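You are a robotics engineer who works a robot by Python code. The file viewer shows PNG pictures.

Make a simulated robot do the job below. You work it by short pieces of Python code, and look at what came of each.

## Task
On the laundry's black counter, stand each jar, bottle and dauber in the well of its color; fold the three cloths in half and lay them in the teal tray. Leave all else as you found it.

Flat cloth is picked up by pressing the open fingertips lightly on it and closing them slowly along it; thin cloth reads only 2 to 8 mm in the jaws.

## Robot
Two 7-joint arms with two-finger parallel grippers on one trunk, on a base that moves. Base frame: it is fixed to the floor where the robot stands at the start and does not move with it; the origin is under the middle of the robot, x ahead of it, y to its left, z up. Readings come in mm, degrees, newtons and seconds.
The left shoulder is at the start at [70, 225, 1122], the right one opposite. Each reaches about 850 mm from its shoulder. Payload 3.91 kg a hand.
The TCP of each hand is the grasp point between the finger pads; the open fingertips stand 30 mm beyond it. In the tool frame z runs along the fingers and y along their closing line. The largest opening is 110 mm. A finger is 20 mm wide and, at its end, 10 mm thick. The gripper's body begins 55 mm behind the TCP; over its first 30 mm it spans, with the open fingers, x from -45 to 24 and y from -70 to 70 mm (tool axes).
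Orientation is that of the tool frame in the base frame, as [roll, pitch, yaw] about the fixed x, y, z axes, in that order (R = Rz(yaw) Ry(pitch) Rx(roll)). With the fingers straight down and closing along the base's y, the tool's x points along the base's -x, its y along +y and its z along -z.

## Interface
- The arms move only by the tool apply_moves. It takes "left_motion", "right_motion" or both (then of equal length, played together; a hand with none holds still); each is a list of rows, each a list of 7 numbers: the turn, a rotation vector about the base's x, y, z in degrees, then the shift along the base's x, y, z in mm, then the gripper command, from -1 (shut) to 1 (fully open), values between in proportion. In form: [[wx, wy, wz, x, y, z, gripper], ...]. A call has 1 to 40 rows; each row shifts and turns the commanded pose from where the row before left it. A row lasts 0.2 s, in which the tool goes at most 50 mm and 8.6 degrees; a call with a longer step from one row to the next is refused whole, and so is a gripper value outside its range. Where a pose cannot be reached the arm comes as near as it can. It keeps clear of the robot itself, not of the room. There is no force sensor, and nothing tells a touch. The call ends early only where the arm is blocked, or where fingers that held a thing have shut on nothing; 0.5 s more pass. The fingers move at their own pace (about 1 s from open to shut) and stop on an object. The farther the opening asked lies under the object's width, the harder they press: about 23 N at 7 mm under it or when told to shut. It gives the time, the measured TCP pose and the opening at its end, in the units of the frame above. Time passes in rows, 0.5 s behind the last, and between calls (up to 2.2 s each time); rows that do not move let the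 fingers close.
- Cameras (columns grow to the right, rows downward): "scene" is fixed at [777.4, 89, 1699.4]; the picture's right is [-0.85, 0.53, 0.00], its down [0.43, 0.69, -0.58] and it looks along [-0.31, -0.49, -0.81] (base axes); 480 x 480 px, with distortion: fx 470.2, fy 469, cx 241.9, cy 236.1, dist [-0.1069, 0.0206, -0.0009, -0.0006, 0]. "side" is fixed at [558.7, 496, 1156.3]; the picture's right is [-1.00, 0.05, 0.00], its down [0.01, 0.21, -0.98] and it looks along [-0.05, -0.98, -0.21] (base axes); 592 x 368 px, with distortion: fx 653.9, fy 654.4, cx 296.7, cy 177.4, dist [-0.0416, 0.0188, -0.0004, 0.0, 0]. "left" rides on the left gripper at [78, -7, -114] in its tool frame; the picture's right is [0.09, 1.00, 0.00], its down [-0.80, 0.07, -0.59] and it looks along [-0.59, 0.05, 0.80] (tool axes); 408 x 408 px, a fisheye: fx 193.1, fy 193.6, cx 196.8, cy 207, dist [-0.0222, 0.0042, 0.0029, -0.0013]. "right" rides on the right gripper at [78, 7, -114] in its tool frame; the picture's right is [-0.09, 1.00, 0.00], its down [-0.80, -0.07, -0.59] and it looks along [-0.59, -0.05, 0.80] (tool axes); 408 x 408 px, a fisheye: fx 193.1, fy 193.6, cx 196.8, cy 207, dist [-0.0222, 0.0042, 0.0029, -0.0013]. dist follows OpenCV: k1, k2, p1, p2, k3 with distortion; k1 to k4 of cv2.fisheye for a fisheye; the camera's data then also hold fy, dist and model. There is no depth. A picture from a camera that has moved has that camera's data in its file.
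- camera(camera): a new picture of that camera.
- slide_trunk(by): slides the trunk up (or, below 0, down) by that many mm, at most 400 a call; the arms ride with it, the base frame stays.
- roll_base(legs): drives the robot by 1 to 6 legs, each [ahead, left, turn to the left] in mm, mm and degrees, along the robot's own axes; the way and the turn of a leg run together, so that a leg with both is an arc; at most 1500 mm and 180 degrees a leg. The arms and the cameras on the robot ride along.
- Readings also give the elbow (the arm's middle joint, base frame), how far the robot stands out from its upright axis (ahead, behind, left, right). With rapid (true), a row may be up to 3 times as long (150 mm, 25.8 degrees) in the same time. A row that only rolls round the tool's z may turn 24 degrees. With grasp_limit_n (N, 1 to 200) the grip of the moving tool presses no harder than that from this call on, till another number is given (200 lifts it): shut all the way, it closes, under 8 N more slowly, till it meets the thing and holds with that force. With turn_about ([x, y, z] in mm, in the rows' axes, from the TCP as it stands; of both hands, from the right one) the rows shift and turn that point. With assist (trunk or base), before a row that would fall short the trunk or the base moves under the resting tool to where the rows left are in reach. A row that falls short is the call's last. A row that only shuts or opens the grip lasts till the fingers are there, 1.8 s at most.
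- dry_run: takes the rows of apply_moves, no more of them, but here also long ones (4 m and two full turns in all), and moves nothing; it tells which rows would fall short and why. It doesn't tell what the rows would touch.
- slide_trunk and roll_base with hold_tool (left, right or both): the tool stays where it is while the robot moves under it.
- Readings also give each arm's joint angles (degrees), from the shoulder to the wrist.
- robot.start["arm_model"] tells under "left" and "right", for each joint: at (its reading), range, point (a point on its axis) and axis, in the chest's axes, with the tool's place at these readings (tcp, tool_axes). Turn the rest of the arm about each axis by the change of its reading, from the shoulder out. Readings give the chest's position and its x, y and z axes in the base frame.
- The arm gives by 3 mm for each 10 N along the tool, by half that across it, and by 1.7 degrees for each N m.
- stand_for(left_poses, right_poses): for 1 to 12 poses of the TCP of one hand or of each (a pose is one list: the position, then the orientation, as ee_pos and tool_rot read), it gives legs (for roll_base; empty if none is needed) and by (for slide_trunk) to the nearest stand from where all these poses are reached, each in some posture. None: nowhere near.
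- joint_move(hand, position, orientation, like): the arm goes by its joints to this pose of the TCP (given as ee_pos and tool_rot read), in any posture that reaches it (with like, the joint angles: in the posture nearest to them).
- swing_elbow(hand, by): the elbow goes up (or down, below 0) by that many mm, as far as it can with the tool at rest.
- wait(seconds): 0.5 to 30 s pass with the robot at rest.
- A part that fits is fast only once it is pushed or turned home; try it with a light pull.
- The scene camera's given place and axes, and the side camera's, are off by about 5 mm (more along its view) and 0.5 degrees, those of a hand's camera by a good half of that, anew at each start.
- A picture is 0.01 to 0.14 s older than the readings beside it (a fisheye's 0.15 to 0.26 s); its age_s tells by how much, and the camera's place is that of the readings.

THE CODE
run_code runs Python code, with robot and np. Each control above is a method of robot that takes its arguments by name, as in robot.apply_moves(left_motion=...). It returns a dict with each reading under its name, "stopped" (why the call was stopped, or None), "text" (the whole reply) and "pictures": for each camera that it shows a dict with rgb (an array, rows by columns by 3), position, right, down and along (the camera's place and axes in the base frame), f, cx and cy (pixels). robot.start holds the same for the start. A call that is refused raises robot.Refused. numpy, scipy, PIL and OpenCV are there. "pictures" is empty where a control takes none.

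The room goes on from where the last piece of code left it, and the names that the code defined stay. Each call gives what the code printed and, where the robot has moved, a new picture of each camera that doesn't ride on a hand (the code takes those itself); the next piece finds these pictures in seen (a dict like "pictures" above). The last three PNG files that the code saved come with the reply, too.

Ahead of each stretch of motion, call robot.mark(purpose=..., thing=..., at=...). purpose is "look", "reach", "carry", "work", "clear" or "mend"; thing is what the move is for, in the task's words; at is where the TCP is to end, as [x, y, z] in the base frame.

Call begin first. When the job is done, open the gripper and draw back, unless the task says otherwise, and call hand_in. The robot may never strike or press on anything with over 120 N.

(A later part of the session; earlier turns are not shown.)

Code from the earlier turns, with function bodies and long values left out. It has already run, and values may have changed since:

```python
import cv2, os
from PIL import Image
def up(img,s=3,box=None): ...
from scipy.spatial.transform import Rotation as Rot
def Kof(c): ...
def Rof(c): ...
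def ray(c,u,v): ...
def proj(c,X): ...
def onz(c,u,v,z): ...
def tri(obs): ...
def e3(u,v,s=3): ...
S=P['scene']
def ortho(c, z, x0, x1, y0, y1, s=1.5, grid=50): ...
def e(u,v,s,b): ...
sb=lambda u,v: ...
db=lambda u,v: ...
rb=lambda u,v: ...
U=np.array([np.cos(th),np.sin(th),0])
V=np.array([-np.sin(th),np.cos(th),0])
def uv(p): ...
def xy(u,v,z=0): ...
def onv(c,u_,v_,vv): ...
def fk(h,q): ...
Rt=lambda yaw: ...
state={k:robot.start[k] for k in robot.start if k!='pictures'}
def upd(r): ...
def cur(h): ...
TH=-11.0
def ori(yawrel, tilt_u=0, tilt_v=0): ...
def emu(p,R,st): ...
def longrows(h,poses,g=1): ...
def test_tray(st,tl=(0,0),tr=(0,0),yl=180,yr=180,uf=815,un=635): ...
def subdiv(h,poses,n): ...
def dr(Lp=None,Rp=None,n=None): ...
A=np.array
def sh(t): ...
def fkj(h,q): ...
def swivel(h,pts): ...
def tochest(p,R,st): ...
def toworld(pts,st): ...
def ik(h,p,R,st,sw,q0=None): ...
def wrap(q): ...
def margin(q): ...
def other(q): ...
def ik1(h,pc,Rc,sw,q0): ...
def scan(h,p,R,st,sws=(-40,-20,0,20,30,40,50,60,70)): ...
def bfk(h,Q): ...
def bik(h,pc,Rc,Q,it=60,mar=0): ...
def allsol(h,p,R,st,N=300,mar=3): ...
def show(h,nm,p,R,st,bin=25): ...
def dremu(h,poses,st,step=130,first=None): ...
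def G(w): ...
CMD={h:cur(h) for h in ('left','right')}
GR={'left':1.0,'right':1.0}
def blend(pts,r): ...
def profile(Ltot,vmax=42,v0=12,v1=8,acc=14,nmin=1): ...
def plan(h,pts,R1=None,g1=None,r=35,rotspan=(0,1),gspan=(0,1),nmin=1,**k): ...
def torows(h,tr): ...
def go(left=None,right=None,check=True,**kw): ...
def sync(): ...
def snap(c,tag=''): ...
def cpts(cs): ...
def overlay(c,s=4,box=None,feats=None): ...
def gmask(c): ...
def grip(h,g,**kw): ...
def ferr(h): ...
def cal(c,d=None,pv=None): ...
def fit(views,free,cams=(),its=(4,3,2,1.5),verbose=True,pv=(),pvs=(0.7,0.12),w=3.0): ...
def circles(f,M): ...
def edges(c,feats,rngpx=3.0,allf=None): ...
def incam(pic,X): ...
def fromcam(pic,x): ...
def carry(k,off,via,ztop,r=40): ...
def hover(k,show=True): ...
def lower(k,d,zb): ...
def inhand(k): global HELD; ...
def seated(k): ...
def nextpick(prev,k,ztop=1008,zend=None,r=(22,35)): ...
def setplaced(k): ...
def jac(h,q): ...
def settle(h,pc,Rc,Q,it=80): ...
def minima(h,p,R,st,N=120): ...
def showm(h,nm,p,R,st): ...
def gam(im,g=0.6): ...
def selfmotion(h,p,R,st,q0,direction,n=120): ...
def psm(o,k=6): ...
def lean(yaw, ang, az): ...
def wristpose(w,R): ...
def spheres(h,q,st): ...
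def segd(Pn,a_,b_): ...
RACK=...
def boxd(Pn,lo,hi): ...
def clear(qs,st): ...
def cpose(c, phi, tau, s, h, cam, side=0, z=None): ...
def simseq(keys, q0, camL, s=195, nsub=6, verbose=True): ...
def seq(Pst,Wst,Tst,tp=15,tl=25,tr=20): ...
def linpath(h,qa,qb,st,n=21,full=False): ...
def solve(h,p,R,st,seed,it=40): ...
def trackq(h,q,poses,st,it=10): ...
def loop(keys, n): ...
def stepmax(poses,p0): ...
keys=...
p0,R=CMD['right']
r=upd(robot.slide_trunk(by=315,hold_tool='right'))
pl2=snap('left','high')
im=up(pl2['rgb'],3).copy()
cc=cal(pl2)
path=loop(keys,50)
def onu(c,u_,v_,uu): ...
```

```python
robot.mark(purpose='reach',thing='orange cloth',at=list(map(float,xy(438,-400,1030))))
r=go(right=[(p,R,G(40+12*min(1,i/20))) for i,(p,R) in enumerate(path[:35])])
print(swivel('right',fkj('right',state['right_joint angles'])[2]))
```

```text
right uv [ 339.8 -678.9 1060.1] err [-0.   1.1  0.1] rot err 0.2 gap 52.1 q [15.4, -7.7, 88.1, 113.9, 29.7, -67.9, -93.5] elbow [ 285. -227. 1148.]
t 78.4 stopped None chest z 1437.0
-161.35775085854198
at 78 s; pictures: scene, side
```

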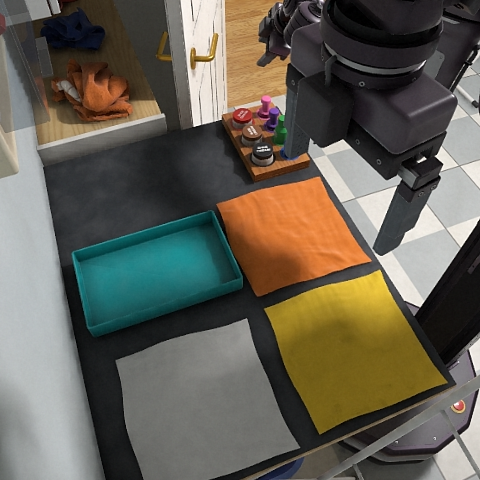

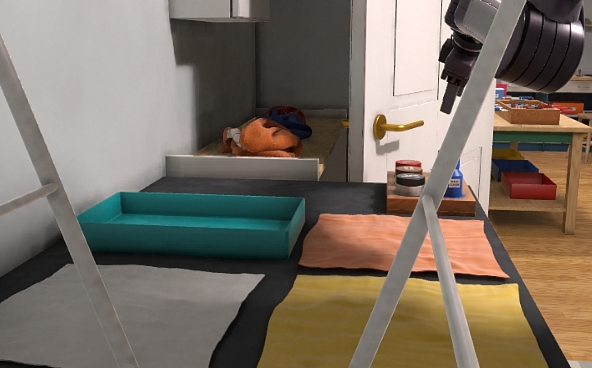

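```python
def clear(qs,st):
    sp={h:spheres(h,qs[h],st) for h in qs}; o={}
    if len(qs)==2:
        a_,b_=sp['left'][0],sp['right'][0]; o['arms']=(np.linalg.norm(a_[:,None,:3]-b_[None,:,:3],axis=2)-a_[:,None,3]-b_[None,:,3]).min()
    al=np.concatenate([v[0] for v in sp.values()])
    o['rack']=min((segd(al[:,:3],*s)-al[:,3]-9).min() for s in RACK); o['wall']=(912-al[:,0]-al[:,3]).min()
    o['fuse']=min((boxd(al[:,:3],(815,-600,1310),(915,-135,1650))-al[:,3]).min(),(boxd(al[:,:3],(775,-550,1365),(915,-150,1650))-al[:,3]).min())
    o['door']=(segd(np.c_[al[:,:2],0*al[:,0]],(525,-765,0),(287,-1268,0))-al[:,3]-25).min()
    o['chest']=min((boxd(v[1][3:,:3],(-100,-130,-130),(135,130,110))-v[1][3:,3]).min() for v in sp.values())
    o['bott']=(boxd(al[:,:3],(338,-640,880),(375,-456,975))-al[:,3]).min()
    return o
SP=180; CAMS={'left':0,'right':180}
def kp(h,x): return cpose(x[:3],x[3],x[4],SP,h,CAMS[h],x[5])
def simseq(keys,q0,nsub=5,verbose=True):
    q={h:np.array(q0[h],float) for h in q0}; prev=None; worst={}
    for nm,k,st_ in keys:
        cur_=np.r_[k,st_]; mins={}; emax=0
        for t in (np.linspace(0,1,nsub+1)[1:] if prev is not None else [1]):
            x=cur_ if prev is None else prev+(cur_-prev)*t; st=tuple(x[6:10])
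            for h in q:
                pc,Rc=tochest(*kp(h,x),st)
                if prev is None: q[h]=bik(h,pc,Rc,q[h][None],30)[0][0]
                Q,e_,_=settle(h,pc,Rc,q[h][None],30 if prev is None else 10); q[h]=Q[0]; emax=max(emax,e_[0])
                mins['m'+h[0]]=min(mins.get('m'+h[0],99),margin(q[h]))
            for k_,v in clear(q,st).items(): mins[k_]=min(mins.get(k_,1e9),v)
        prev=cur_
        for k_,v in mins.items(): worst[k_]=min(worst.get(k_,1e9),v)
        worst['err']=max(worst.get('err',0),emax)
        if verbose: print('%-8s'%nm,' '.join('%s %s sw%.0f'%(h[0],q[h].round(0).astype(int),swivel(h,fkj(h,q[h])[2])) for h in q),'e%.0f'%emax,' '.join('%s %.0f'%kv for kv in mins.items() if kv[1]<70))
    return {k:int(v) for k,v in worst.items()},q
CEN={'orange':(437.5,-277.5),'yellow':(435,-1.5),'white':(725,1.5)}
def cseq(k,Pst,Tst,tau=20):
    u_,v_=CEN[k]
    return [('pre',(u_,v_,935,90,tau,0),Pst),(k,(u_,v_,882,90,tau,0),Pst),('lift',(u_+(35 if k!='white' else 0),v_-(0 if k=='orange' else 20),1020,85,tau,15),Pst),
      ('mid',((u_+720)/2,(v_-335)/2,1040,45,tau,15),tuple((A(Pst)+A(Tst))/2)),('tray hi',(720,-335,1020,0,tau,10),Tst),('tray lo',(720,-232,892,0,tau,15),Tst),('up',(720,-215,950,0,tau,15),Tst)]
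q0={'left':[10,10,-20,100,0,-90,-60],'right':[10,10,-20,100,0,-90,-60]}
def drseq(h,keys,step=120,pre=()):
    P_=list(pre)+[emu(*kp(h,A(k,float)),st_) for nm,k,st_ in keys]; p,R=cur(h); n=[]
    for q,Q in P_:
        n.append(max(1,int(np.ceil(max(np.linalg.norm(q-p)/step,(Q*R.inv()).magnitude()/0.45))))); p,R=q,Q
    t=robot.dry_run(**{h+'_motion':longrows(h,subdiv(h,P_,n))})['text']
    return sh(t)[:170],np.cumsum(n)
for Pst,Wst in [((150,-220,-10,315),(195,-220,0,315)),((140,-230,-14,315),(195,-230,3,315))]:
    print(Pst,Wst)
    ks=cseq('orange',Pst,Pst)+cseq('yellow',Pst,Pst)+cseq('white',Wst,Wst)
    print(simseq(ks,q0)[0])
    for k,s_ in (('orange',Pst),('yellow',Pst),('white',Wst)): print(k,*drseq('right',cseq(k,s_,s_),pre=[path[44]]))
```

```text
(150, -220, -10, 315) (195, -220, 0, 315)
pre      l [   1   19  -57  107   10 -111  -34] sw164 r [ -24  -16   -7  114   28  -95 -128] sw-156 e0 ml 4 mr 7 arms 54 chest -4 bott 58
orange   l [   0   17  -57   98    8 -102  -32] sw165 r [-22 -22  12 104 -34 -87 -86] sw-149 e0 ml 6 mr 0 arms 56 chest -20 bott 30
lift     l [  11   26  -63  120    1 -115  -22] sw153 r [ -29  -16  -15  130   40  -89 -134] sw-156 e3 ml 0 mr 0 arms 51 rack 33 chest -25 bott 40
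mid      l [ 15  15 -42 106  -7 -96 -73] sw156 r [-15  16 -35 129  30 -83 -50] sw172 e0 ml 3 mr 9 arms 64 rack 35 chest -4
tray hi  l [ 53   2 -44  48 -52 -55 -81] sw131 r [ 18  11 -50  99  16 -93  22] sw157 e0 ml 24 mr 19 wall 54 fuse 54 chest 52
tray lo  l [ 50  16 -66  44 -40 -25 -77] sw106 r [ 28  -3 -69  65  -4 -79  58] sw147 e0 ml 29 mr 20 arms 68 wall 54 fuse 65 chest 25
up       l [ 54  24 -68  58 -48 -27 -67] sw103 r [ 29  -3 -66  73  -6 -88  57] sw150 e0 ml 36 mr 20 arms 69 wall 54 chest 23
pre      l [ 49  69 -97 120 -75 -45  64] sw66 r [  3  -6 -47  87 -58 -73   6] sw179 e0 ml 9 mr 17 rack -11 chest 26
yellow   l [ 29  65 -82 110 -67 -50  52] sw72 r [ 14   0 -62  79 -51 -57  13] sw160 e0 ml 10 mr 18 rack -39 chest 27
lift     l [  70   72 -110  136  -84  -52   79] sw67 r [  1   3 -57 109 -28 -81 -12] sw176 e0 ml 0 mr 25 rack -33 chest 43
mid      l [  85   45 -110  115  -69  -37   35] sw72 r [  9  17 -60 119  -3 -90   8] sw160 e0 ml 3 mr 25 rack 35 chest 61
tray hi  l [ 68   4 -75  44 -58 -30 -54] sw94 r [ 18  11 -49  99  13 -93  24] sw157 e0 ml 18 mr 22 wall 54 fuse 38 chest 68
tray lo  l [ 50  16 -66  44 -40 -25 -77] sw106 r [ 28  -3 -69  65  -5 -79  58] sw147 e0 ml 30 mr 20 arms 68 wall 54 fuse 53 chest 25
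up       l [ 54  24 -68  58 -48 -27 -67] sw103 r [ 29  -3 -66  73  -6 -88  57] sw150 e0 ml 36 mr 20 arms 69 wall 54 chest 23
pre      l [ 19  16 -12  74 -29 -93 -55] sw155 r [ 53 -11 -55  29 -61 -31  14] sw113 e0 ml 22 mr 12 rack 25 chest 34
white    l [ 23  18 -19  62 -32 -83 -47] sw147 r [ 39 -19 -19  27 -30 -57 -37] sw167 e0 ml 24 mr 4 rack 22 chest 0
lift     l [ 10  19 -11  98 -20 -92 -62] sw156 r [ 63   9 -82  76 -58 -30  53] sw101 e0 ml 23 mr 11 rack 18 chest 11
mid      l [ 22   8 -21  90 -34 -85 -77] sw161 r [  78   21 -101  104  -69  -38  121] sw82 e0 ml 24 mr 15 rack 32 chest 67
tray hi  l [ 53  -8 -51  47 -51 -55 -79] sw130 r [  78   27 -104  108  -82  -38  172] sw77 e0 ml 15 mr 0 arms 58 wall 54 fuse 53 chest 44
tray lo  l [ 49   7 -69  45 -39 -28 -80] sw111 r [ 35   8 -71  73 -63 -78 125] sw128 e0 ml 19 mr 0 arms 38 wall 54 fuse 66 chest 52
up       l [ 53  14 -70  59 -48 -30 -69] sw108 r [ 22  10 -66  90   2 -94  58] sw149 e0 ml 31 mr 21 arms 70 wall 54 chest 60
{'ml': 0, 'mr': 0, 'arms': 37, 'rack': -38, 'wall': 54, 'fuse': 38, 'door': 120, 'chest': -25, 'bott': 30, 'err': 2}
orange every row is in reach [ 3  7  8 10 12 14 16 17]
yellow every row is in reach [ 3  9 10 12 14 16 18 19]
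white right hand would fall short: row 10 (row 10: the arm would meet the robot's body; short by 12.0 mm and 0.0 degrees; another posture of the arm reaches the last pose [ 3  9 10 12 14 16 18 19]
(140, -230, -14, 315) (195, -230, 3, 315)
pre      l [  -2   22  -53  109   13 -110  -36] sw162 r [ -21  -15  -11  110   22  -95 -121] sw-156 e0 ml 5 mr 8 arms 62 chest -0 bott 58
orange   l [  -3   20  -52  100   11 -102  -35] sw163 r [-19 -19   6 100 -36 -87 -79] sw-151 e0 ml 7 mr 3 arms 66 chest -12 bott 30
lift     l [   8   30  -59  123    4 -115  -23] sw151 r [ -26  -14  -19  126   32  -90 -124] sw-156 e0 ml 0 mr 0 arms 60 rack 31 chest -22 bott 40
mid      l [ 11  18 -37 109  -6 -95 -75] sw156 r [ -9  14 -39 124  26 -84 -47] sw172 e0 ml 4 mr 11 rack 33 chest 5
tray hi  l [ 50   7 -38  53 -53 -57 -81] sw135 r [ 21   5 -52  93  12 -92  23] sw158 e0 ml 24 mr 23 wall 54 fuse 55 chest 50
tray lo  l [ 49  23 -65  49 -40 -24 -75] sw104 r [ 32 -10 -71  56  -8 -76  59] sw146 e0 ml 31 mr 13 arms 69 wall 54 fuse 64 chest 4
up       l [ 53  31 -67  62 -48 -25 -65] sw101 r [ 32 -10 -68  65  -9 -85  58] sw149 e0 ml 36 mr 13 wall 54 chest 4
pre      l [ 34  76 -83 120 -72 -45  59] sw63 r [  6 -10 -50  81 -56 -73   3] sw178 e0 ml 11 mr 13 rack -15 chest 13
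yellow   l [ 20  71 -73 111 -63 -49  48] sw66 r [ 14  -5 -62  73 -49 -59   6] sw163 e0 ml 14 mr 14 rack -38 chest 15
lift     l [ 34  83 -73 137 -80 -55  68] sw69 r [  3  -1 -59 104 -27 -81 -14] sw177 e0 ml 4 mr 19 rack -33 chest 27
mid      l [  79   55 -103  117  -70  -40   31] sw76 r [ 12  12 -62 113  -4 -89   6] sw162 e0 ml 2 mr 26 rack 7 chest 47
tray hi  l [ 69  12 -79  51 -59 -27 -48] sw91 r [ 21   5 -51  93   9 -92  26] sw158 e0 ml 18 mr 23 wall 54 fuse 38 chest 50
tray lo  l [ 49  23 -66  49 -40 -23 -74] sw103 r [ 32 -10 -71  56  -8 -76  60] sw146 e0 ml 29 mr 13 arms 70 wall 54 fuse 50 chest 4
up       l [ 53  31 -67  62 -48 -25 -65] sw101 r [ 32 -10 -68  65  -9 -85  58] sw149 e0 ml 36 mr 13 wall 54 chest 4
pre      l [ 23  15 -15  70 -32 -92 -53] sw154 r [ 55  -7 -64  34 -61 -24  23] sw107 e0 ml 23 mr 16 rack 30 chest 26
white    l [ 27  17 -23  58 -33 -81 -46] sw145 r [ 38 -16 -22  29 -35 -55 -28] sw162 e0 ml 25 mr 7 rack 29 chest 7
lift     l [ 13  18 -14  95 -22 -91 -62] sw156 r [ 63  12 -82  77 -58 -30  55] sw100 e0 ml 24 mr 14 rack 24 chest 19
mid      l [ 24   7 -23  87 -36 -84 -77] sw160 r [  79   23 -102  106  -69  -38  125] sw80 e0 ml 25 mr 15 rack 40 chest 63
tray hi  l [ 54 -11 -52  44 -50 -54 -82] sw130 r [  74   30 -100  109  -84  -40  172] sw81 e5 ml 12 mr 0 arms 53 wall 54 fuse 55 chest 39
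tray lo  l [ 50   3 -69  41 -39 -27 -83] sw111 r [ 38   8 -74  72 -71 -75 136] sw123 e4 ml 16 mr 0 arms 28 wall 54 fuse 69 chest 46
up       l [ 54  11 -71  56 -48 -29 -71] sw108 r [ 22  11 -65  91   3 -95  59] sw149 e0 ml 28 mr 20 arms 65 wall 54 chest 60
{'ml': 0, 'mr': 0, 'arms': 28, 'rack': -37, 'wall': 54, 'fuse': 37, 'door': 112, 'chest': -21, 'bott': 30, 'err': 4}
orange right hand would fall short: row 16 (row 16: the arm would meet the robot's body; short by 11.0 mm and 0.0 degrees; the last pose is in reach with the trunk moved by -50. [ 3  7  8 10 12 14 16 17]
yellow every row is in reach [ 3  9 10 12 14 16 18 19]
white right hand would fall short: row 16..19 (row 16: joint 5, 7 at its end (1 is at the shoulder); short by 7.0 mm and 3.0 degrees; another posture of the arm reaches the las [ 3  9 10 12 14 16 18 19]
at 78 s; pictures: scene, side
```

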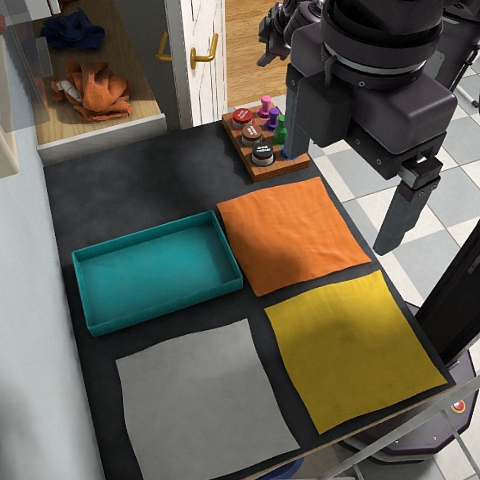

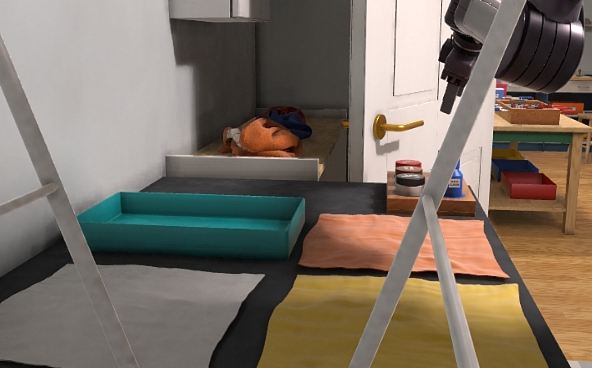

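```python
Pst=(150,-220,-10,315); Wst=(195,-220,1,315)
qL=A(state['left_joint angles']); p_,Rm_,_,_=fkj('left',qL); pw=uv(toworld(p_[None],Pst)[0]); print('left after roll',pw)
pre={h:kp(h,A([*CEN['orange'],940,90,20,0])) for h in ('left','right')}
lk=[(0,*pw,170.3,0,0),(0.5,540,-210,1200,310,-15,5),(1,*uv(pre['left'][0]),450,0,-20)]
lp=loop(lk,38); print(stepmax(lp,(xy(*pw),ori(170.3))))
qr=solve('right',*pre['right'],Pst,[-20,-10,0,110,20,-95,-120])[0]
for i,(q_,e_) in enumerate(trackq('left',qL,lp,Pst)):
    if i%4==1: print(i,q_.round(0),'sw %.0f e %.0f'%(swivel('left',fkj('left',q_)[2]),e_),{k:int(v) for k,v in clear({'left':q_,'right':qr},Pst).items() if v<100})
via=[('via',(640,-120,990,45,20,20),Pst),('via2',(560,-20,980,80,20,15),Pst)]
ks=cseq('orange',Pst,Pst)+via+cseq('yellow',Pst,Pst)
print(simseq(ks,{'left':q_,'right':qr})[0])
```

```text
left after roll [ 621.8 -316.9 1425.2]
(np.float64(14.7113865874266), np.float64(7.561738936781907))
1 [ 152.    2. -131.   92.  -48.   58. -165.] sw 19 e 0 {'chest': 0, 'bott': 61}
5 [ 142.   16. -118.  105.  -62.   37. -137.] sw 38 e 0 {'chest': 0, 'bott': 61}
9 [ 135.   24. -113.  117.  -66.   23. -104.] sw 47 e 0 {'chest': 0, 'bott': 61}
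13 [ 128.   28. -113.  125.  -67.   11.  -71.] sw 52 e 0 {'chest': 0, 'bott': 61}
17 [ 122.   29. -115.  130.  -66.    0.  -39.] sw 55 e 0 {'chest': 0, 'bott': 61}
21 [ 115.   26. -117.  131.  -65.   -8.   -7.] sw 56 e 0 {'chest': 0, 'bott': 61}
25 [ 108.   20. -121.  129.  -65.  -13.   26.] sw 56 e 0 {'chest': 0, 'bott': 61}
29 [ 101.   13. -124.  123.  -66.  -14.   58.] sw 55 e 0 {'chest': 0, 'bott': 61}
33 [  92.    5. -126.  114.  -69.  -12.   87.] sw 57 e 0 {'arms': 83, 'chest': 0, 'bott': 61}
37 [  82.   -1. -128.  101.  -73.   -7.  113.] sw 59 e 0 {'arms': 43, 'chest': 0, 'bott': 61}
pre      l [  81   -1 -128  100  -73   -8  113] sw60 r [ -24  -16   -7  114   28  -95 -128] sw-156 e0 ml 11 mr 7 arms 44 chest -4 bott 58
orange   l [  68    1 -125   89  -75  -17  104] sw69 r [-22 -22  12 104 -34 -87 -86] sw-149 e0 ml 9 mr 0 arms 47 chest -20 bott 30
lift     l [  99   -7 -129  115  -75   -8  127] sw46 r [ -29  -16  -15  130   40  -89 -134] sw-156 e0 ml 9 mr 0 arms 34 chest -25 bott 40
mid      l [  94   12 -119  100  -69  -24   55] sw58 r [-15  16 -35 129  30 -83 -50] sw172 e0 ml 10 mr 9 arms 50 chest -4
tray hi  l [ 67   4 -74  44 -58 -31 -55] sw96 r [ 18  11 -50  99  16 -93  22] sw157 e0 ml 17 mr 19 wall 54 fuse 38 chest 68
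tray lo  l [ 50  16 -66  44 -40 -25 -77] sw106 r [ 28  -3 -69  65  -4 -79  58] sw147 e0 ml 30 mr 20 arms 68 wall 54 fuse 53 chest 25
up       l [ 54  24 -68  58 -48 -27 -67] sw103 r [ 29  -3 -66  73  -6 -88  57] sw150 e0 ml 36 mr 20 arms 69 wall 54 chest 23
via      l [ 36  55 -59 103 -52 -49 -12] sw100 r [ 25   8 -69  96 -19 -82  31] sw148 e0 ml 32 mr 23 rack -12 chest 32
via2     l [ 46  70 -80 117 -71 -51  45] sw78 r [ 17   0 -57  90 -41 -70   8] sw160 e0 ml 13 mr 23 rack -18 chest 37
pre      l [ 48  69 -96 120 -76 -45  64] sw67 r [ -4  -8 -44  90 -43 -78 -14] sw-171 e0 ml 8 mr 15 rack -12 chest 21
yellow   l [ 29  65 -82 110 -67 -50  52] sw72 r [ 13   0 -61  79 -50 -58  11] sw162 e0 ml 10 mr 16 rack -39 chest 24
lift     l [  70   72 -110  136  -84  -52   79] sw67 r [  1   3 -57 109 -27 -81 -12] sw176 e0 ml 0 mr 25 rack -33 chest 43
mid      l [  85   45 -110  115  -69  -37   35] sw72 r [  9  17 -60 119  -3 -90   8] sw160 e0 ml 3 mr 25 rack 35 chest 61
tray hi  l [ 68   4 -75  44 -58 -30 -54] sw94 r [ 18  11 -49  99  13 -93  24] sw157 e0 ml 18 mr 22 wall 54 fuse 38 chest 68
tray lo  l [ 50  16 -66  44 -40 -25 -77] sw106 r [ 28  -3 -69  65  -5 -79  58] sw147 e0 ml 30 mr 20 arms 68 wall 54 fuse 53 chest 25
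up       l [ 54  24 -68  58 -48 -27 -67] sw103 r [ 29  -3 -66  73  -6 -88  57] sw150 e0 ml 36 mr 20 arms 69 wall 54 chest 23
{'ml': 0, 'mr': 0, 'arms': 33, 'rack': -38, 'wall': 54, 'fuse': 37, 'door': 238, 'chest': -25, 'bott': 30, 'err': 0}
at 78 s; pictures: none, as the robot has not moved
```

```python
st0=(97.8,-53.7,10.7,315)
pR=uv(CMD['right'][0])
k2=[(0,*pR,520,-10,34),(0.5,395,-520,1045,578,-12,10),(1,445,-382,1000,630,-8,-14)]
p2=loop(k2,17); print(stepmax(p2,CMD['right']))
tq=trackq('right',A(state['right_joint angles']),p2,st0); print(tq[-1][0].round(0),min(margin(x[0]) for x in tq),min(clear({'right':x[0]},st0)['bott'] for x in tq))
q=tq[-1][0]; E=[]
for t in np.linspace(0,1,9)[1:]:
    s_=tuple(A(st0)+(A(Pst)-A(st0))*t); q,e_=trackq('right',q,[p2[-1]],s_)[0]; print(q.round(0),e_.round(1),int(clear({'right':q},s_)['chest'])); E.append(emu(*p2[-1],s_))
txt=robot.dry_run(right_motion=longrows('right',p2+E+[emu(*pre['right'],Pst)]))['text']; print(sh(txt))
# leg: an arc from the present pose to the stand
def leg_to(st_):
    bx,by,bh=state['robot x, y, heading']; d=Rot.from_euler('z',-bh,degrees=True).apply(xy(*st_[:2])-[bx,by,0]); dh=st_[2]+TH-bh
    return d[:2],dh
print(leg_to(Pst))
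```

```text
(np.float64(21.081191157418623), np.float64(7.31558686383282))
[  -6.  -21.   48.  119.   29. -104. -157.] 2.0886768346619924 45.29272104493624
[ -11.  -21.   38.  120.   34. -102. -157.] 0.0 -2
[ -15.  -20.   28.  122.   38. -100. -155.] 0.0 -3
[ -18.  -19.   20.  123.   40.  -99. -152.] 0.0 -3
[ -21.  -18.   12.  123.   40.  -96. -147.] 0.0 -2
[ -24.  -16.    4.  124.   38.  -94. -142.] 0.0 -1
[ -26.  -14.   -2.  124.   36.  -93. -135.] 0.0 1
[ -28.  -12.   -9.  124.   32.  -91. -128.] 0.0 6
[ -28.   -9.  -15.  123.   27.  -90. -119.] 0.0 13
every row is in reach
(array([  20.4, -173.1]), -20.7)
at 78 s; pictures: scene, side
```

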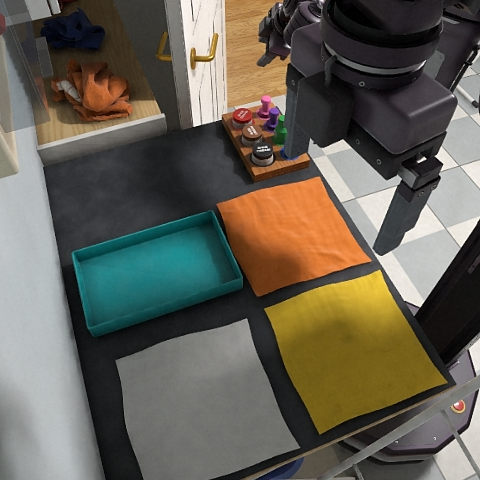

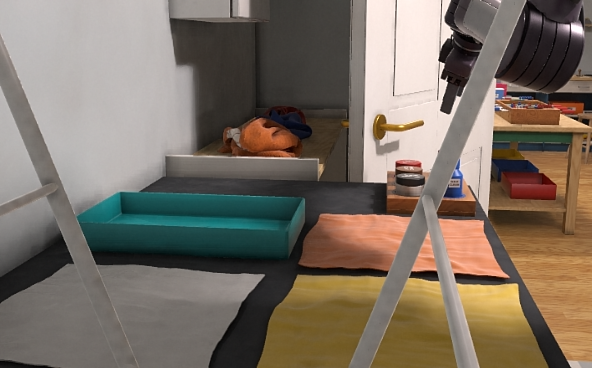

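```python
def leg_to(st_):
    bx,by,bh=state['robot x, y, heading']; d=Rot.from_euler('z',-bh,degrees=True).apply(xy(*st_[:2])-[bx,by,0]); dh=st_[2]+TH-bh
    a_=np.radians(dh)/2; k=np.sinc(a_/np.pi); d=Rot.from_euler('z',-a_).apply(d)/k
    return [float(d[0]),float(d[1]),float(dh)]
def stand(): 
    bx,by,bh=state['robot x, y, heading']; return (*uv([bx,by]),bh-TH,state['chest position'][2]-1121.6)
robot.mark(purpose='reach',thing='orange cloth',at=list(map(float,p2[-1][0])))
r=go(right=[(p,R,GR['right']) for p,R in p2])
r=upd(robot.roll_base(legs=[leg_to(Pst)],hold_tool='right')); print(r['text']); print(np.round(stand(),1)); sync()
pr=snap('right','over orange'); pl3=snap('left','high2')
Image.fromarray(np.hstack([up(pl3['rgb'],2),up(pr['rgb'],2)])).save('a.png')
```

```text
right uv [ 444.7 -381.  1000.2] err [-0.1  1.1  0.2] rot err 0.4 gap 52.1 q [-13.0, -10.8, 35.2, 117.8, 58.2, -107.4, -172.7] elbow [ 152. -227. 1144.]
t 82.6 stopped None chest z 1436.5
clock: 83.7
left_ee_pos: [572.7, -94.0, 1423.0]
left_tool_rot: [-180.0, -0.1, 179.4]
left_finger_gap: 110.0
left_joint angles: [156.8, -6.2, -140.7, 85.2, -30.8, 70.2, -170.7]
left_elbow: [291.0, 103.0, 1704.0]
right_ee_pos: [363.1, -458.2, 1000.9]
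right_tool_rot: [-171.8, 13.6, -99.9]
right_finger_gap: 52.1
right_joint angles: [-13.4, -11.1, 34.2, 118.2, 58.0, -107.1, -171.9]
right_elbow: [104.0, -254.0, 1144.0]
trunk travel left (down, up): [-932.0, 8.0]
robot x, y, heading: [87.3, -77.5, -0.6]
stands out: [530.0, 260.0, 280.0, 510.0]
chest position: [91.5, -76.1, 1436.5]
chest axes: [[1.0, -0.0088, -0.0024], [0.0088, 1.0, 0.0003], [0.0023, -0.0003, 1.0]]
cut short: leg 1
[100.5 -59.4  10.4 314.9]
at 84 s; pictures: scene, side, a.png
```

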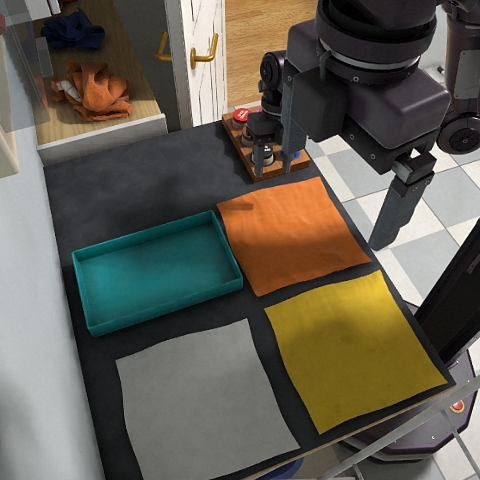

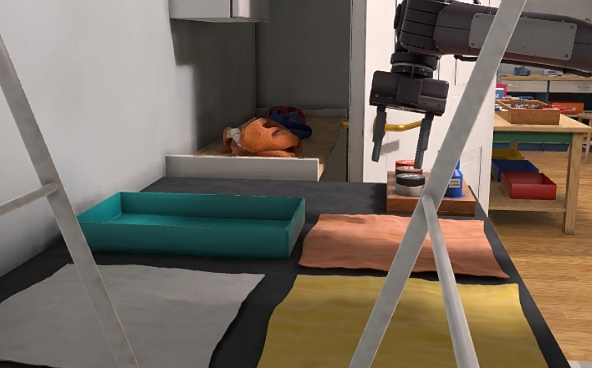

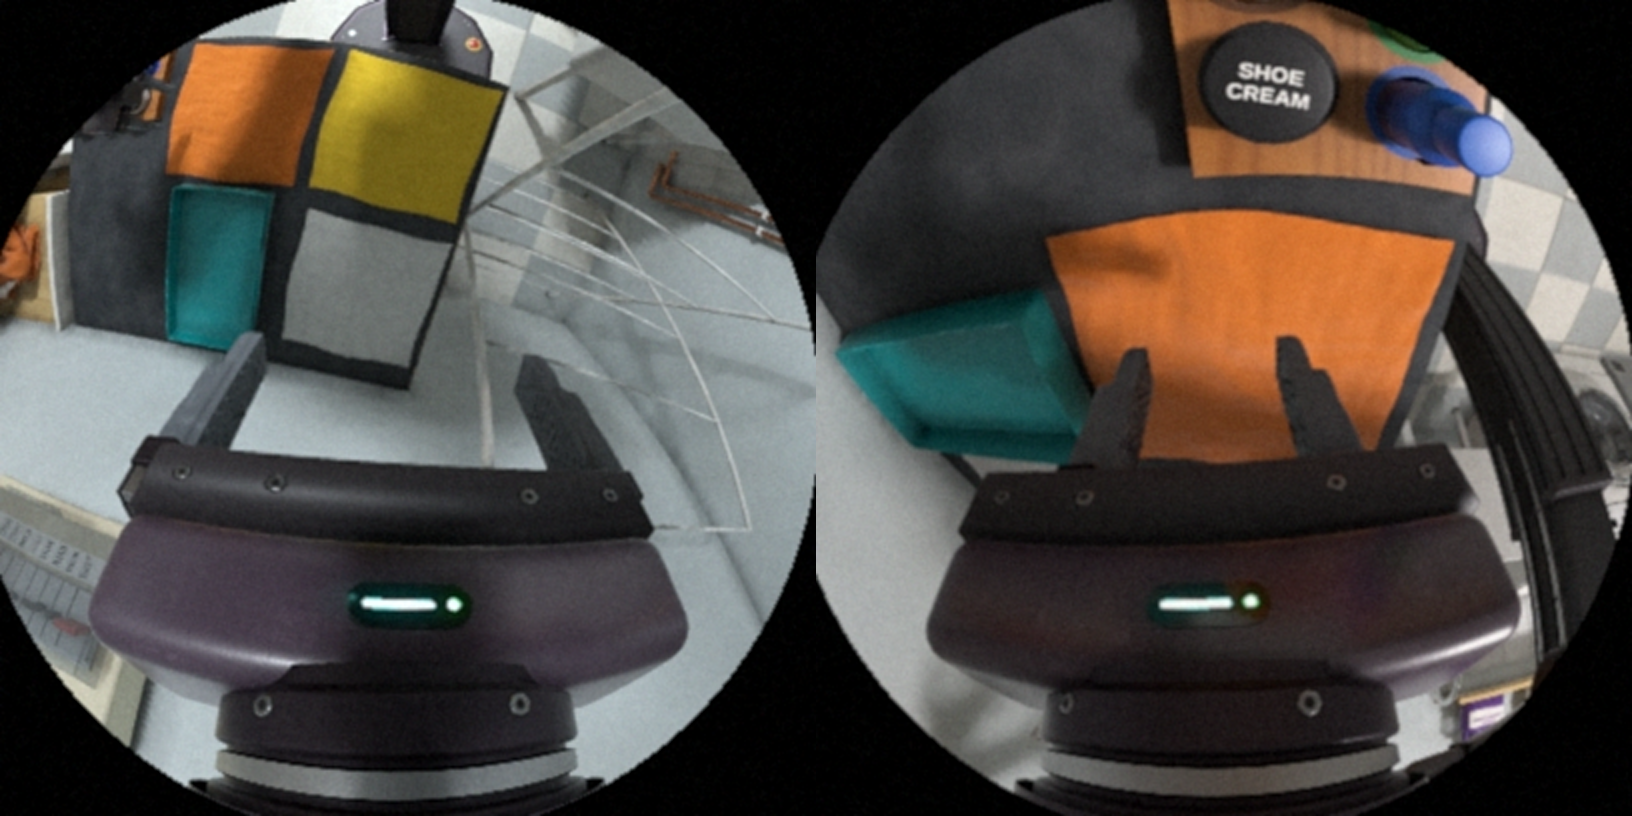

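```python
robot.mark(purpose='mend',thing='orange cloth',at=list(map(float,xy(450,-360,1000))))
r=go(right=plan('right',[xy(450,-360,1000)],ori(605,-10,-10)))
robot.mark(purpose='reach',thing='orange cloth',at=list(map(float,xy(450,-360,1000))))
r=upd(robot.roll_base(legs=[leg_to(Pst)],hold_tool='right')); print(r['text']); print(np.round(stand(),1)); sync()
```

```text
right uv [ 451.  -360.5 1000.1] err [ 0.9 -0.7  0.1] rot err 0.3 gap 52.1 q [-16.0, -10.5, 26.1, 120.1, 67.6, -101.6, -149.1] elbow [ 139. -233. 1147.]
t 85.2 stopped None chest z 1436.7
clock: 86.3
left_ee_pos: [575.0, -111.3, 1423.6]
left_tool_rot: [180.0, -0.1, 178.3]
left_finger_gap: 110.0
left_joint angles: [156.9, -6.1, -140.8, 85.2, -30.8, 70.3, -170.8]
left_elbow: [297.0, 89.0, 1703.0]
right_ee_pos: [373.5, -437.2, 1000.5]
right_tool_rot: [-175.1, 13.4, -125.5]
right_finger_gap: 52.1
right_joint angles: [-17.4, -10.5, 22.4, 121.1, 68.6, -100.5, -147.8]
right_elbow: [85.0, -263.0, 1148.0]
trunk travel left (down, up): [-931.0, 9.0]
robot x, y, heading: [92.7, -83.3, -1.6]
stands out: [530.0, 260.0, 290.0, 450.0]
chest position: [94.1, -84.5, 1436.2]
chest axes: [[0.9996, -0.0288, -0.0021], [0.0288, 0.9996, -0.0008], [0.0021, 0.0007, 1.0]]
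cut short: leg 1
[106.9 -64.1   9.4 314.6]
at 86 s; pictures: scene, side
```

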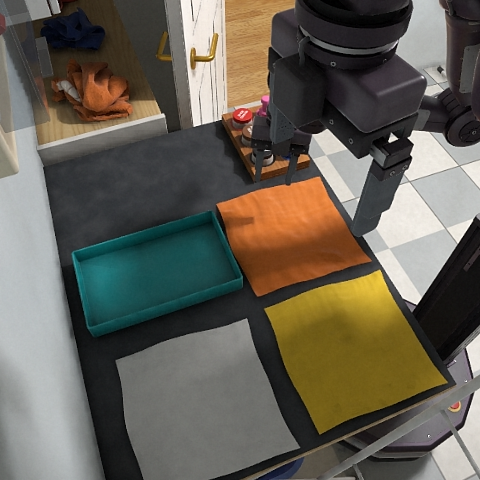

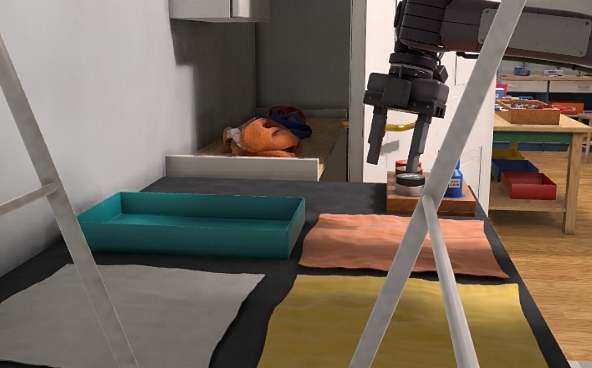

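```python
goal=(xy(440,-376,1000),ori(630,-4,-18))
pe,Re=emu(*goal,Pst); print(uv(pe))
robot.mark(purpose='reach',thing='orange cloth',at=list(map(float,goal[0])))
r=go(right=plan('right',[pe],Re))
r=upd(robot.roll_base(legs=[leg_to(Pst)])); print(r['text']); print(np.round(stand(),1),uv(cur('right')[0])); sync()
pr=snap('right','over orange'); pl3=snap('left','high2')
Image.fromarray(np.hstack([up(pl3['rgb'],2),up(pr['rgb'],2)])).save('a.png')
```

```text
[ 432.2 -114.9  999.6]
right uv [ 432.8 -116.7  999. ] err [ 0.2 -1.8 -0.6] rot err 0.2 gap 52.1 q [-21.1, -3.8, -20.9, 119.6, 57.6, -97.8, -139.3] elbow [ 118. -265. 1150.]
t 88.6 stopped None chest z 1435.7
clock: 90.7
left_ee_pos: [552.3, -435.2, 1422.8]
left_tool_rot: [179.8, -0.2, 159.1]
left_finger_gap: 110.0
left_joint angles: [156.9, -6.3, -140.8, 85.1, -30.8, 70.5, -170.8]
left_elbow: [356.0, -151.0, 1703.0]
right_ee_pos: [361.9, -456.5, 998.8]
right_tool_rot: [-175.9, 18.2, -100.2]
right_finger_gap: 52.1
right_joint angles: [-20.8, -3.5, -21.1, 119.5, 57.6, -98.1, -138.9]
right_elbow: [15.9, -427.0, 1150.0]
trunk travel left (down, up): [-931.0, 9.0]
robot x, y, heading: [108.7, -249.9, -21.0]
stands out: [530.0, 260.0, 280.0, 290.0]
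chest position: [107.1, -251.6, 1435.7]
chest axes: [[0.9347, -0.3555, -0.0029], [0.3555, 0.9347, 0.002], [0.0021, -0.0029, 1.0]]
[ 154.4 -224.6  -10.   314.1] [ 442.4 -379.1  998.8]
at 91 s; pictures: scene, side, a.png
```

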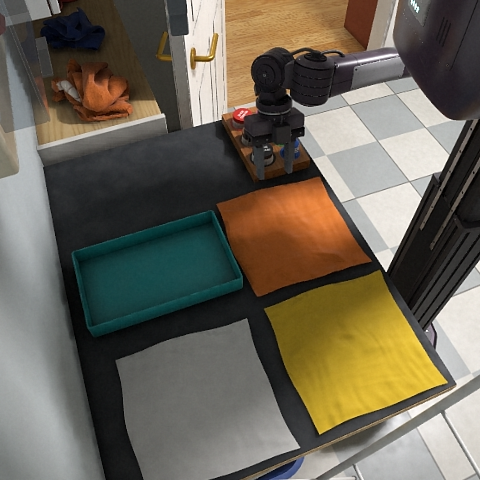

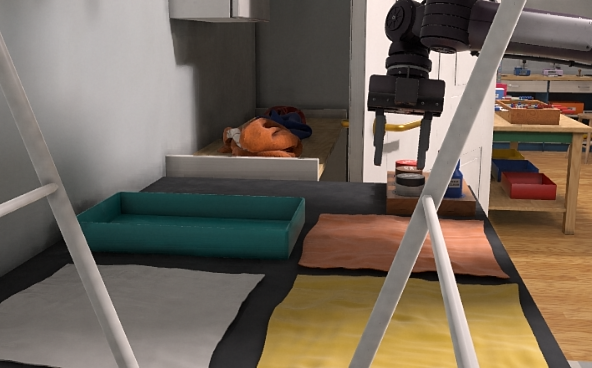

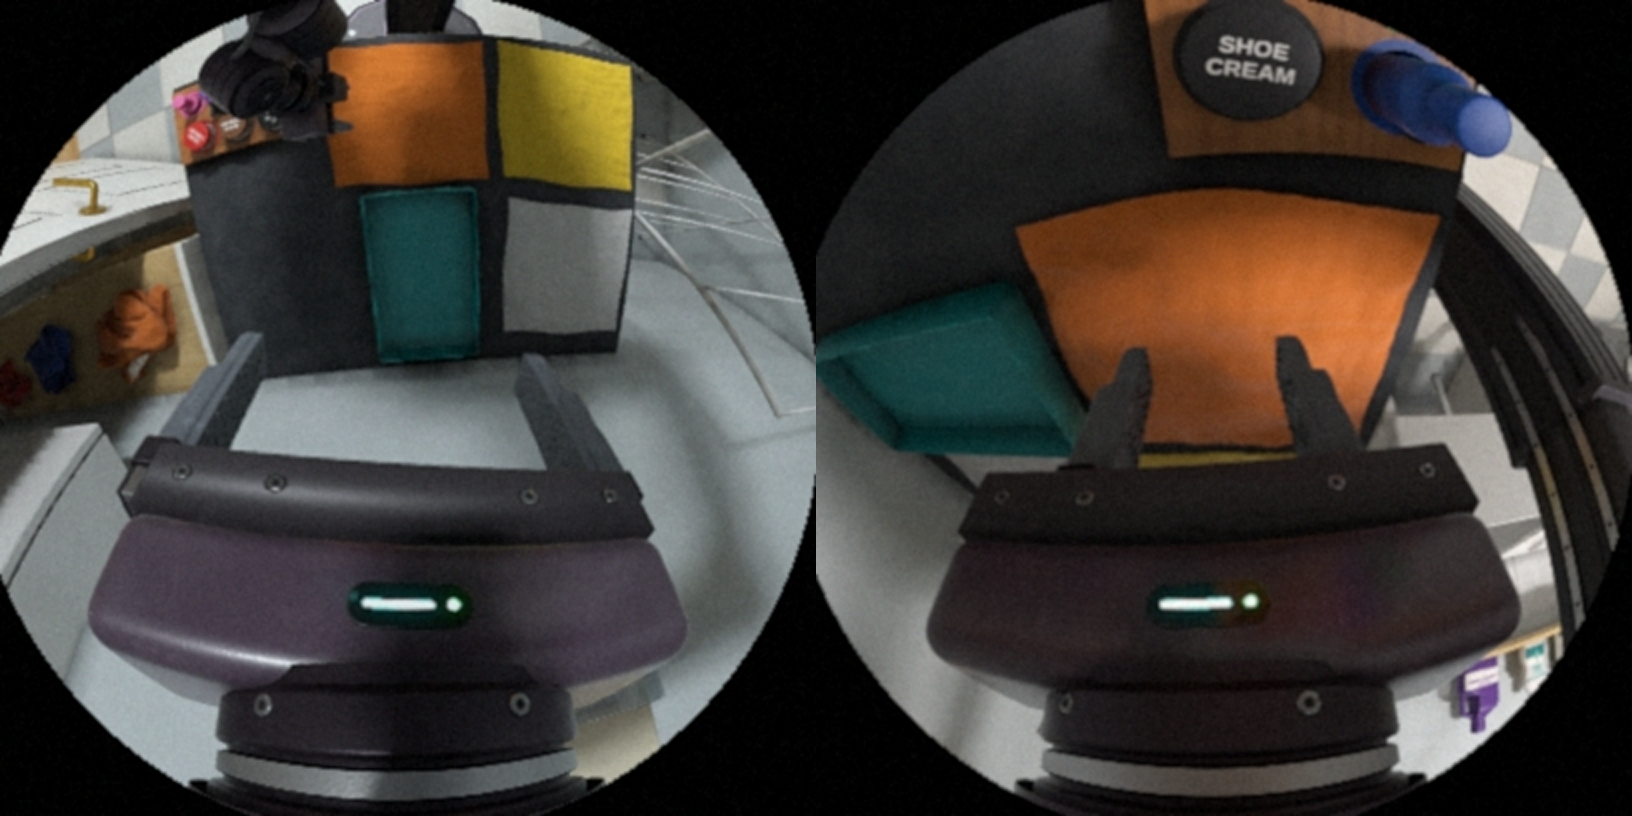

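```python
def orthouv(c,z,u0,u1,v0,v1,s=2.0,grid=50):
    us=u1-np.arange(int((u1-u0)*s))/s; vs=v1-np.arange(int((v1-v0)*s))/s
    Uu,Vv=np.meshgrid(us,vs,indexing='ij'); X=Uu.ravel()[:,None]*U+Vv.ravel()[:,None]*V+[0,0,z]
    q=proj(cal(c),X).astype(np.float32); im=cv2.remap(c['rgb'],q[:,0].reshape(Uu.shape),q[:,1].reshape(Uu.shape),cv2.INTER_CUBIC)
    if grid:
        ov=im.copy()
        for x in range(int(np.ceil(u0/grid))*grid,int(u1),grid):
            r=int(round((u1-x)*s)); cv2.line(ov,(0,r),(im.shape[1],r),(255,0,255),1)
            for i_ in(im,ov): cv2.putText(i_,str(x),(2,r-2),0,0.45,(255,80,255),1)
        for y in range(int(np.ceil(v0/grid))*grid,int(v1),grid):
            q=int(round((v1-y)*s)); cv2.line(ov,(q,0),(q,im.shape[0]),(255,0,255),1)
            for i_ in(im,ov): cv2.putText(i_,str(y),(q+2,12),0,0.45,(255,80,255),1)
        im=cv2.addWeighted(im,0.75,ov,0.25,0)
    return im
def outline(c,k,z=883.5):
    u_,v_=CEN[k]; im=orthouv(c,z,u_-150,u_+150,v_-150,v_+150,2,0).astype(float); ref=im[250:350,250:350].reshape(-1,3).mean(0)
    chroma=im/(im.sum(2,keepdims=True)+1); ok=(np.linalg.norm(chroma-ref/ref.sum(),axis=2)<(0.16 if k!='white' else 0.06))&(im.sum(2)>0.58*ref.sum())
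    n,lab=cv2.connectedComponents(cv2.morphologyEx(ok.astype(np.uint8),cv2.MORPH_OPEN,np.ones((5,5),np.uint8))); m=lab==lab[300,300]
    print(k)
    for dv in (105,90,45,0,-45,-90,-105):
        col=np.where(m[:,int((150-dv)*2)])[0]; a_,b_=u_+150-col.max()/2,u_+150-col.min()/2; print('   v %.0f: u %.1f..%.1f mid %.1f len %.1f'%(v_+dv,a_,b_,(a_+b_)/2,b_-a_))
    row=np.where(m[300])[0]; print('   mid row v %.1f..%.1f'%(v_+150-row.max()/2,v_+150-row.min()/2))
ps4=snap('scene','s4')
for k in CEN: outline(S if k=='white' else ps4,k)
outline(pr,'orange'); outline(pl3,'orange'); outline(pl3,'white'); outline(pl2,'white'); outline(pl2,'yellow')
Image.fromarray(np.hstack([orthouv(ps4,883.5,280,920,-450,160,1.4),orthouv(pl3,883.5,280,920,-450,160,1.4)])).save('a.png')
```

```text
orange
   v -172: u 317.0..564.5 mid 440.8 len 247.5
   v -188: u 318.5..560.0 mid 439.2 len 241.5
   v -232: u 318.0..554.5 mid 436.2 len 236.5
   v -278: u 317.0..557.0 mid 437.0 len 240.0
   v -322: u 316.5..567.5 mid 442.0 len 251.0
   v -368: u 313.5..562.5 mid 438.0 len 249.0
   v -382: u 312.5..562.0 mid 437.2 len 249.5
   mid row v -407.5..-156.5
yellow
   v 104: u 312.0..562.5 mid 437.2 len 250.5
   v 88: u 313.5..563.0 mid 438.2 len 249.5
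   v 44: u 315.0..566.0 mid 440.5 len 251.0
   v -2: u 314.5..568.0 mid 441.2 len 253.5
   v -46: u 315.5..564.5 mid 440.0 len 249.0
   v -92: u 313.5..559.5 mid 436.5 len 246.0
   v -106: u 312.0..559.5 mid 435.8 len 247.5
   mid row v -132.5..121.0
white
   v 106: u 604.0..797.0 mid 700.5 len 193.0
   v 92: u 606.5..839.5 mid 723.0 len 233.0
   v 46: u 607.5..856.0 mid 731.8 len 248.5
   v 2: u 605.5..859.5 mid 732.5 len 254.0
   v -44: u 607.0..855.5 mid 731.2 len 248.5
   v -88: u 603.0..850.0 mid 726.5 len 247.0
   v -104: u 601.0..850.0 mid 725.5 len 249.0
   mid row v -129.5..124.0
orange
   v -172: u 389.5..533.5 mid 461.5 len 144.0
   v -188: u 321.0..528.5 mid 424.8 len 207.5
   v -232: u 319.0..513.5 mid 416.2 len 194.5
   v -278: u 318.0..558.0 mid 438.0 len 240.0
   v -322: u 318.0..568.0 mid 443.0 len 250.0
   v -368: u 314.0..563.0 mid 438.5 len 249.0
   v -382: u 313.5..564.0 mid 438.8 len 250.5
   mid row v -407.0..-155.0
orange
   v -172: u 315.5..556.0 mid 435.8 len 240.5
   v -188: u 319.5..560.5 mid 440.0 len 241.0
   v -232: u 316.5..555.5 mid 436.0 len 239.0
   v -278: u 315.5..549.0 mid 432.2 len 233.5
   v -322: u 315.5..566.0 mid 440.8 len 250.5
   v -368: u 312.0..559.0 mid 435.5 len 247.0
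   v -382: u 309.5..559.5 mid 434.5 len 250.0
   mid row v -400.0..-161.5
white
   v 106: u 595.5..851.5 mid 723.5 len 256.0
   v 92: u 599.5..851.5 mid 725.5 len 252.0
   v 46: u 602.5..853.0 mid 727.8 len 250.5
   v 2: u 603.0..857.0 mid 730.0 len 254.0
   v -44: u 604.0..853.5 mid 728.8 len 249.5
   v -88: u 601.5..848.0 mid 724.8 len 246.5
   v -104: u 599.0..847.0 mid 723.0 len 248.0
   mid row v -136.5..151.5
white
   v 106: u 599.5..851.0 mid 725.2 len 251.5
   v 92: u 602.0..851.0 mid 726.5 len 249.0
   v 46: u 604.0..853.0 mid 728.5 len 249.0
   v 2: u 602.0..858.5 mid 730.2 len 256.5
   v -44: u 603.0..856.0 mid 729.5 len 253.0
   v -88: u 598.0..848.5 mid 723.2 len 250.5
   v -104: u 596.0..849.0 mid 722.5 len 253.0
   mid row v -138.0..118.5
yellow
   v 104: u 308.5..562.5 mid 435.5 len 254.0
   v 88: u 311.5..563.0 mid 437.2 len 251.5
   v 44: u 313.0..564.5 mid 438.8 len 251.5
   v -2: u 311.5..569.0 mid 440.2 len 257.5
   v -46: u 311.0..565.0 mid 438.0 len 254.0
   v -92: u 307.5..562.5 mid 435.0 len 255.0
   v -106: u 305.5..561.5 mid 433.5 len 256.0
   mid row v -142.0..117.0
at 91 s; pictures: a.png
```

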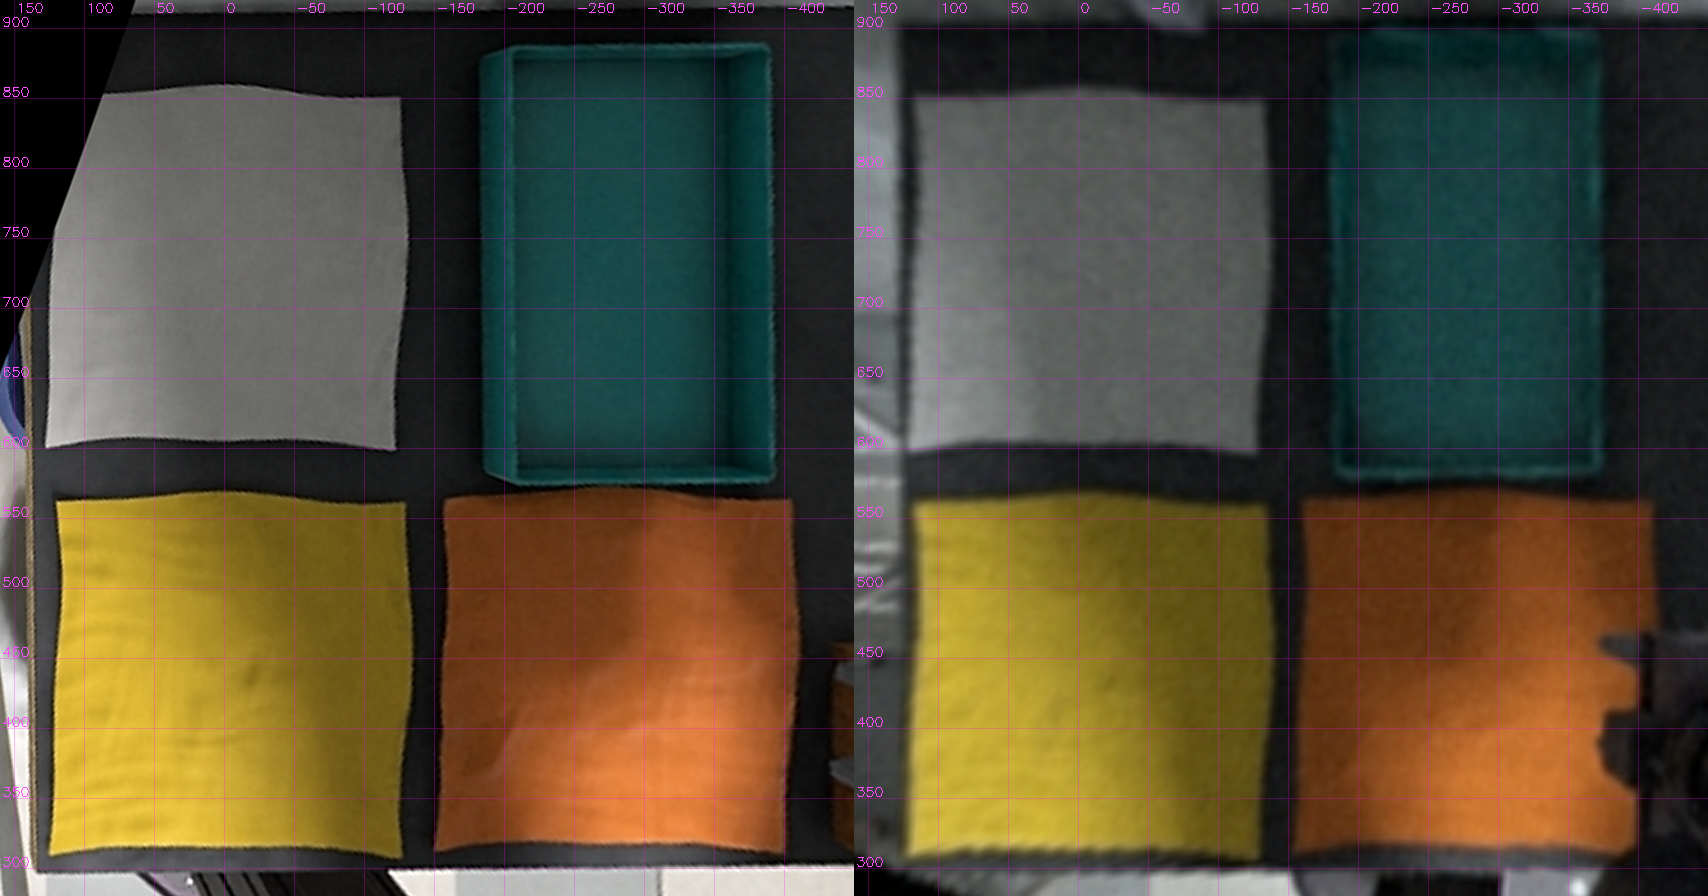

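```python
CEN={'orange':(440,-281),'yellow':(437.5,-5),'white':(726,-3)}
st=stand()
pre={h:kp(h,A([*CEN['orange'],905,89.5,20,0])) for h in ('left','right')}
pw=uv(CMD['left'][0])
lk=[(0,*pw,170.1,0,0),(0.45,545,-225,1210,300,-15,5),(0.8,455,-198,1000,402,-5,-12),(1,*uv(pre['left'][0]),449.5,0,-20)]
lp=loop(lk,39); lp[-1]=pre['left']; print(stepmax(lp,CMD['left']))
pR=uv(CMD['right'][0]); rp=[CMD['right']]*29+[(p,R) for p,R,g in plan('right',[pre['right'][0]],pre['right'][1],nmin=10)]
print(len(rp))
ql=trackq('left',A(state['left_joint angles']),lp,st); qr=trackq('right',A(state['right_joint angles']),rp,st)
print({k:int(min(clear({'left':a_[0],'right':b_[0]},st)[k] for a_,b_ in zip(ql,qr))) for k in('arms','rack','fuse','wall','bott')},ql[-1][0].round(0))
robot.mark(purpose='reach',thing='orange cloth',at=list(map(float,pre['left'][0])))
r=go(left=[(p,R,G(110-58*min(1,i/20))) for i,(p,R) in enumerate(lp)],right=[(p,R,GR['right']) for p,R in rp],grasp_limit_n=200)
def both(tag,s=2):
    a_=snap('left',tag); b_=snap('right',tag); Image.fromarray(np.hstack([up(a_['rgb'],s*1.25,(24,0,384,270)),up(b_['rgb'],s*1.25,(24,0,384,270))])).save('a.png'); return a_,b_
pl4,pr4=both('pre orange')
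```

```text
(np.float64(19.00155300335758), np.float64(7.762226124353345))
39
{'arms': 64, 'rack': 151, 'fuse': 108, 'wall': 245, 'bott': 35} [  74.    0. -127.   94.  -74.  -13.  108.]
DRY: right hand would fall short: row 36..38 (row 36: the arm would meet the robot's body; short by 9.0 mm and 1.0 degrees; another posture of the arm reaches the last pose
Traceback (most recent call last):
  File "code58", line 13, in <module>
    r=go(left=[(p,R,G(110-58*min(1,i/20))) for i,(p,R) in enumerate(lp)],right=[(p,R,GR['right']) for p,R in rp],grasp_limit_n=200)
  File "code13", line 45, in go
    if 'fall short' in t: print('DRY:',sh(t)); raise RuntimeError('dry run failed')
                                               ^^^^^^^^^^^^^^^^^^^^^^^^^^^^^^^^^^^^
RuntimeError: dry run failed
at 91 s; pictures: scene, side
```

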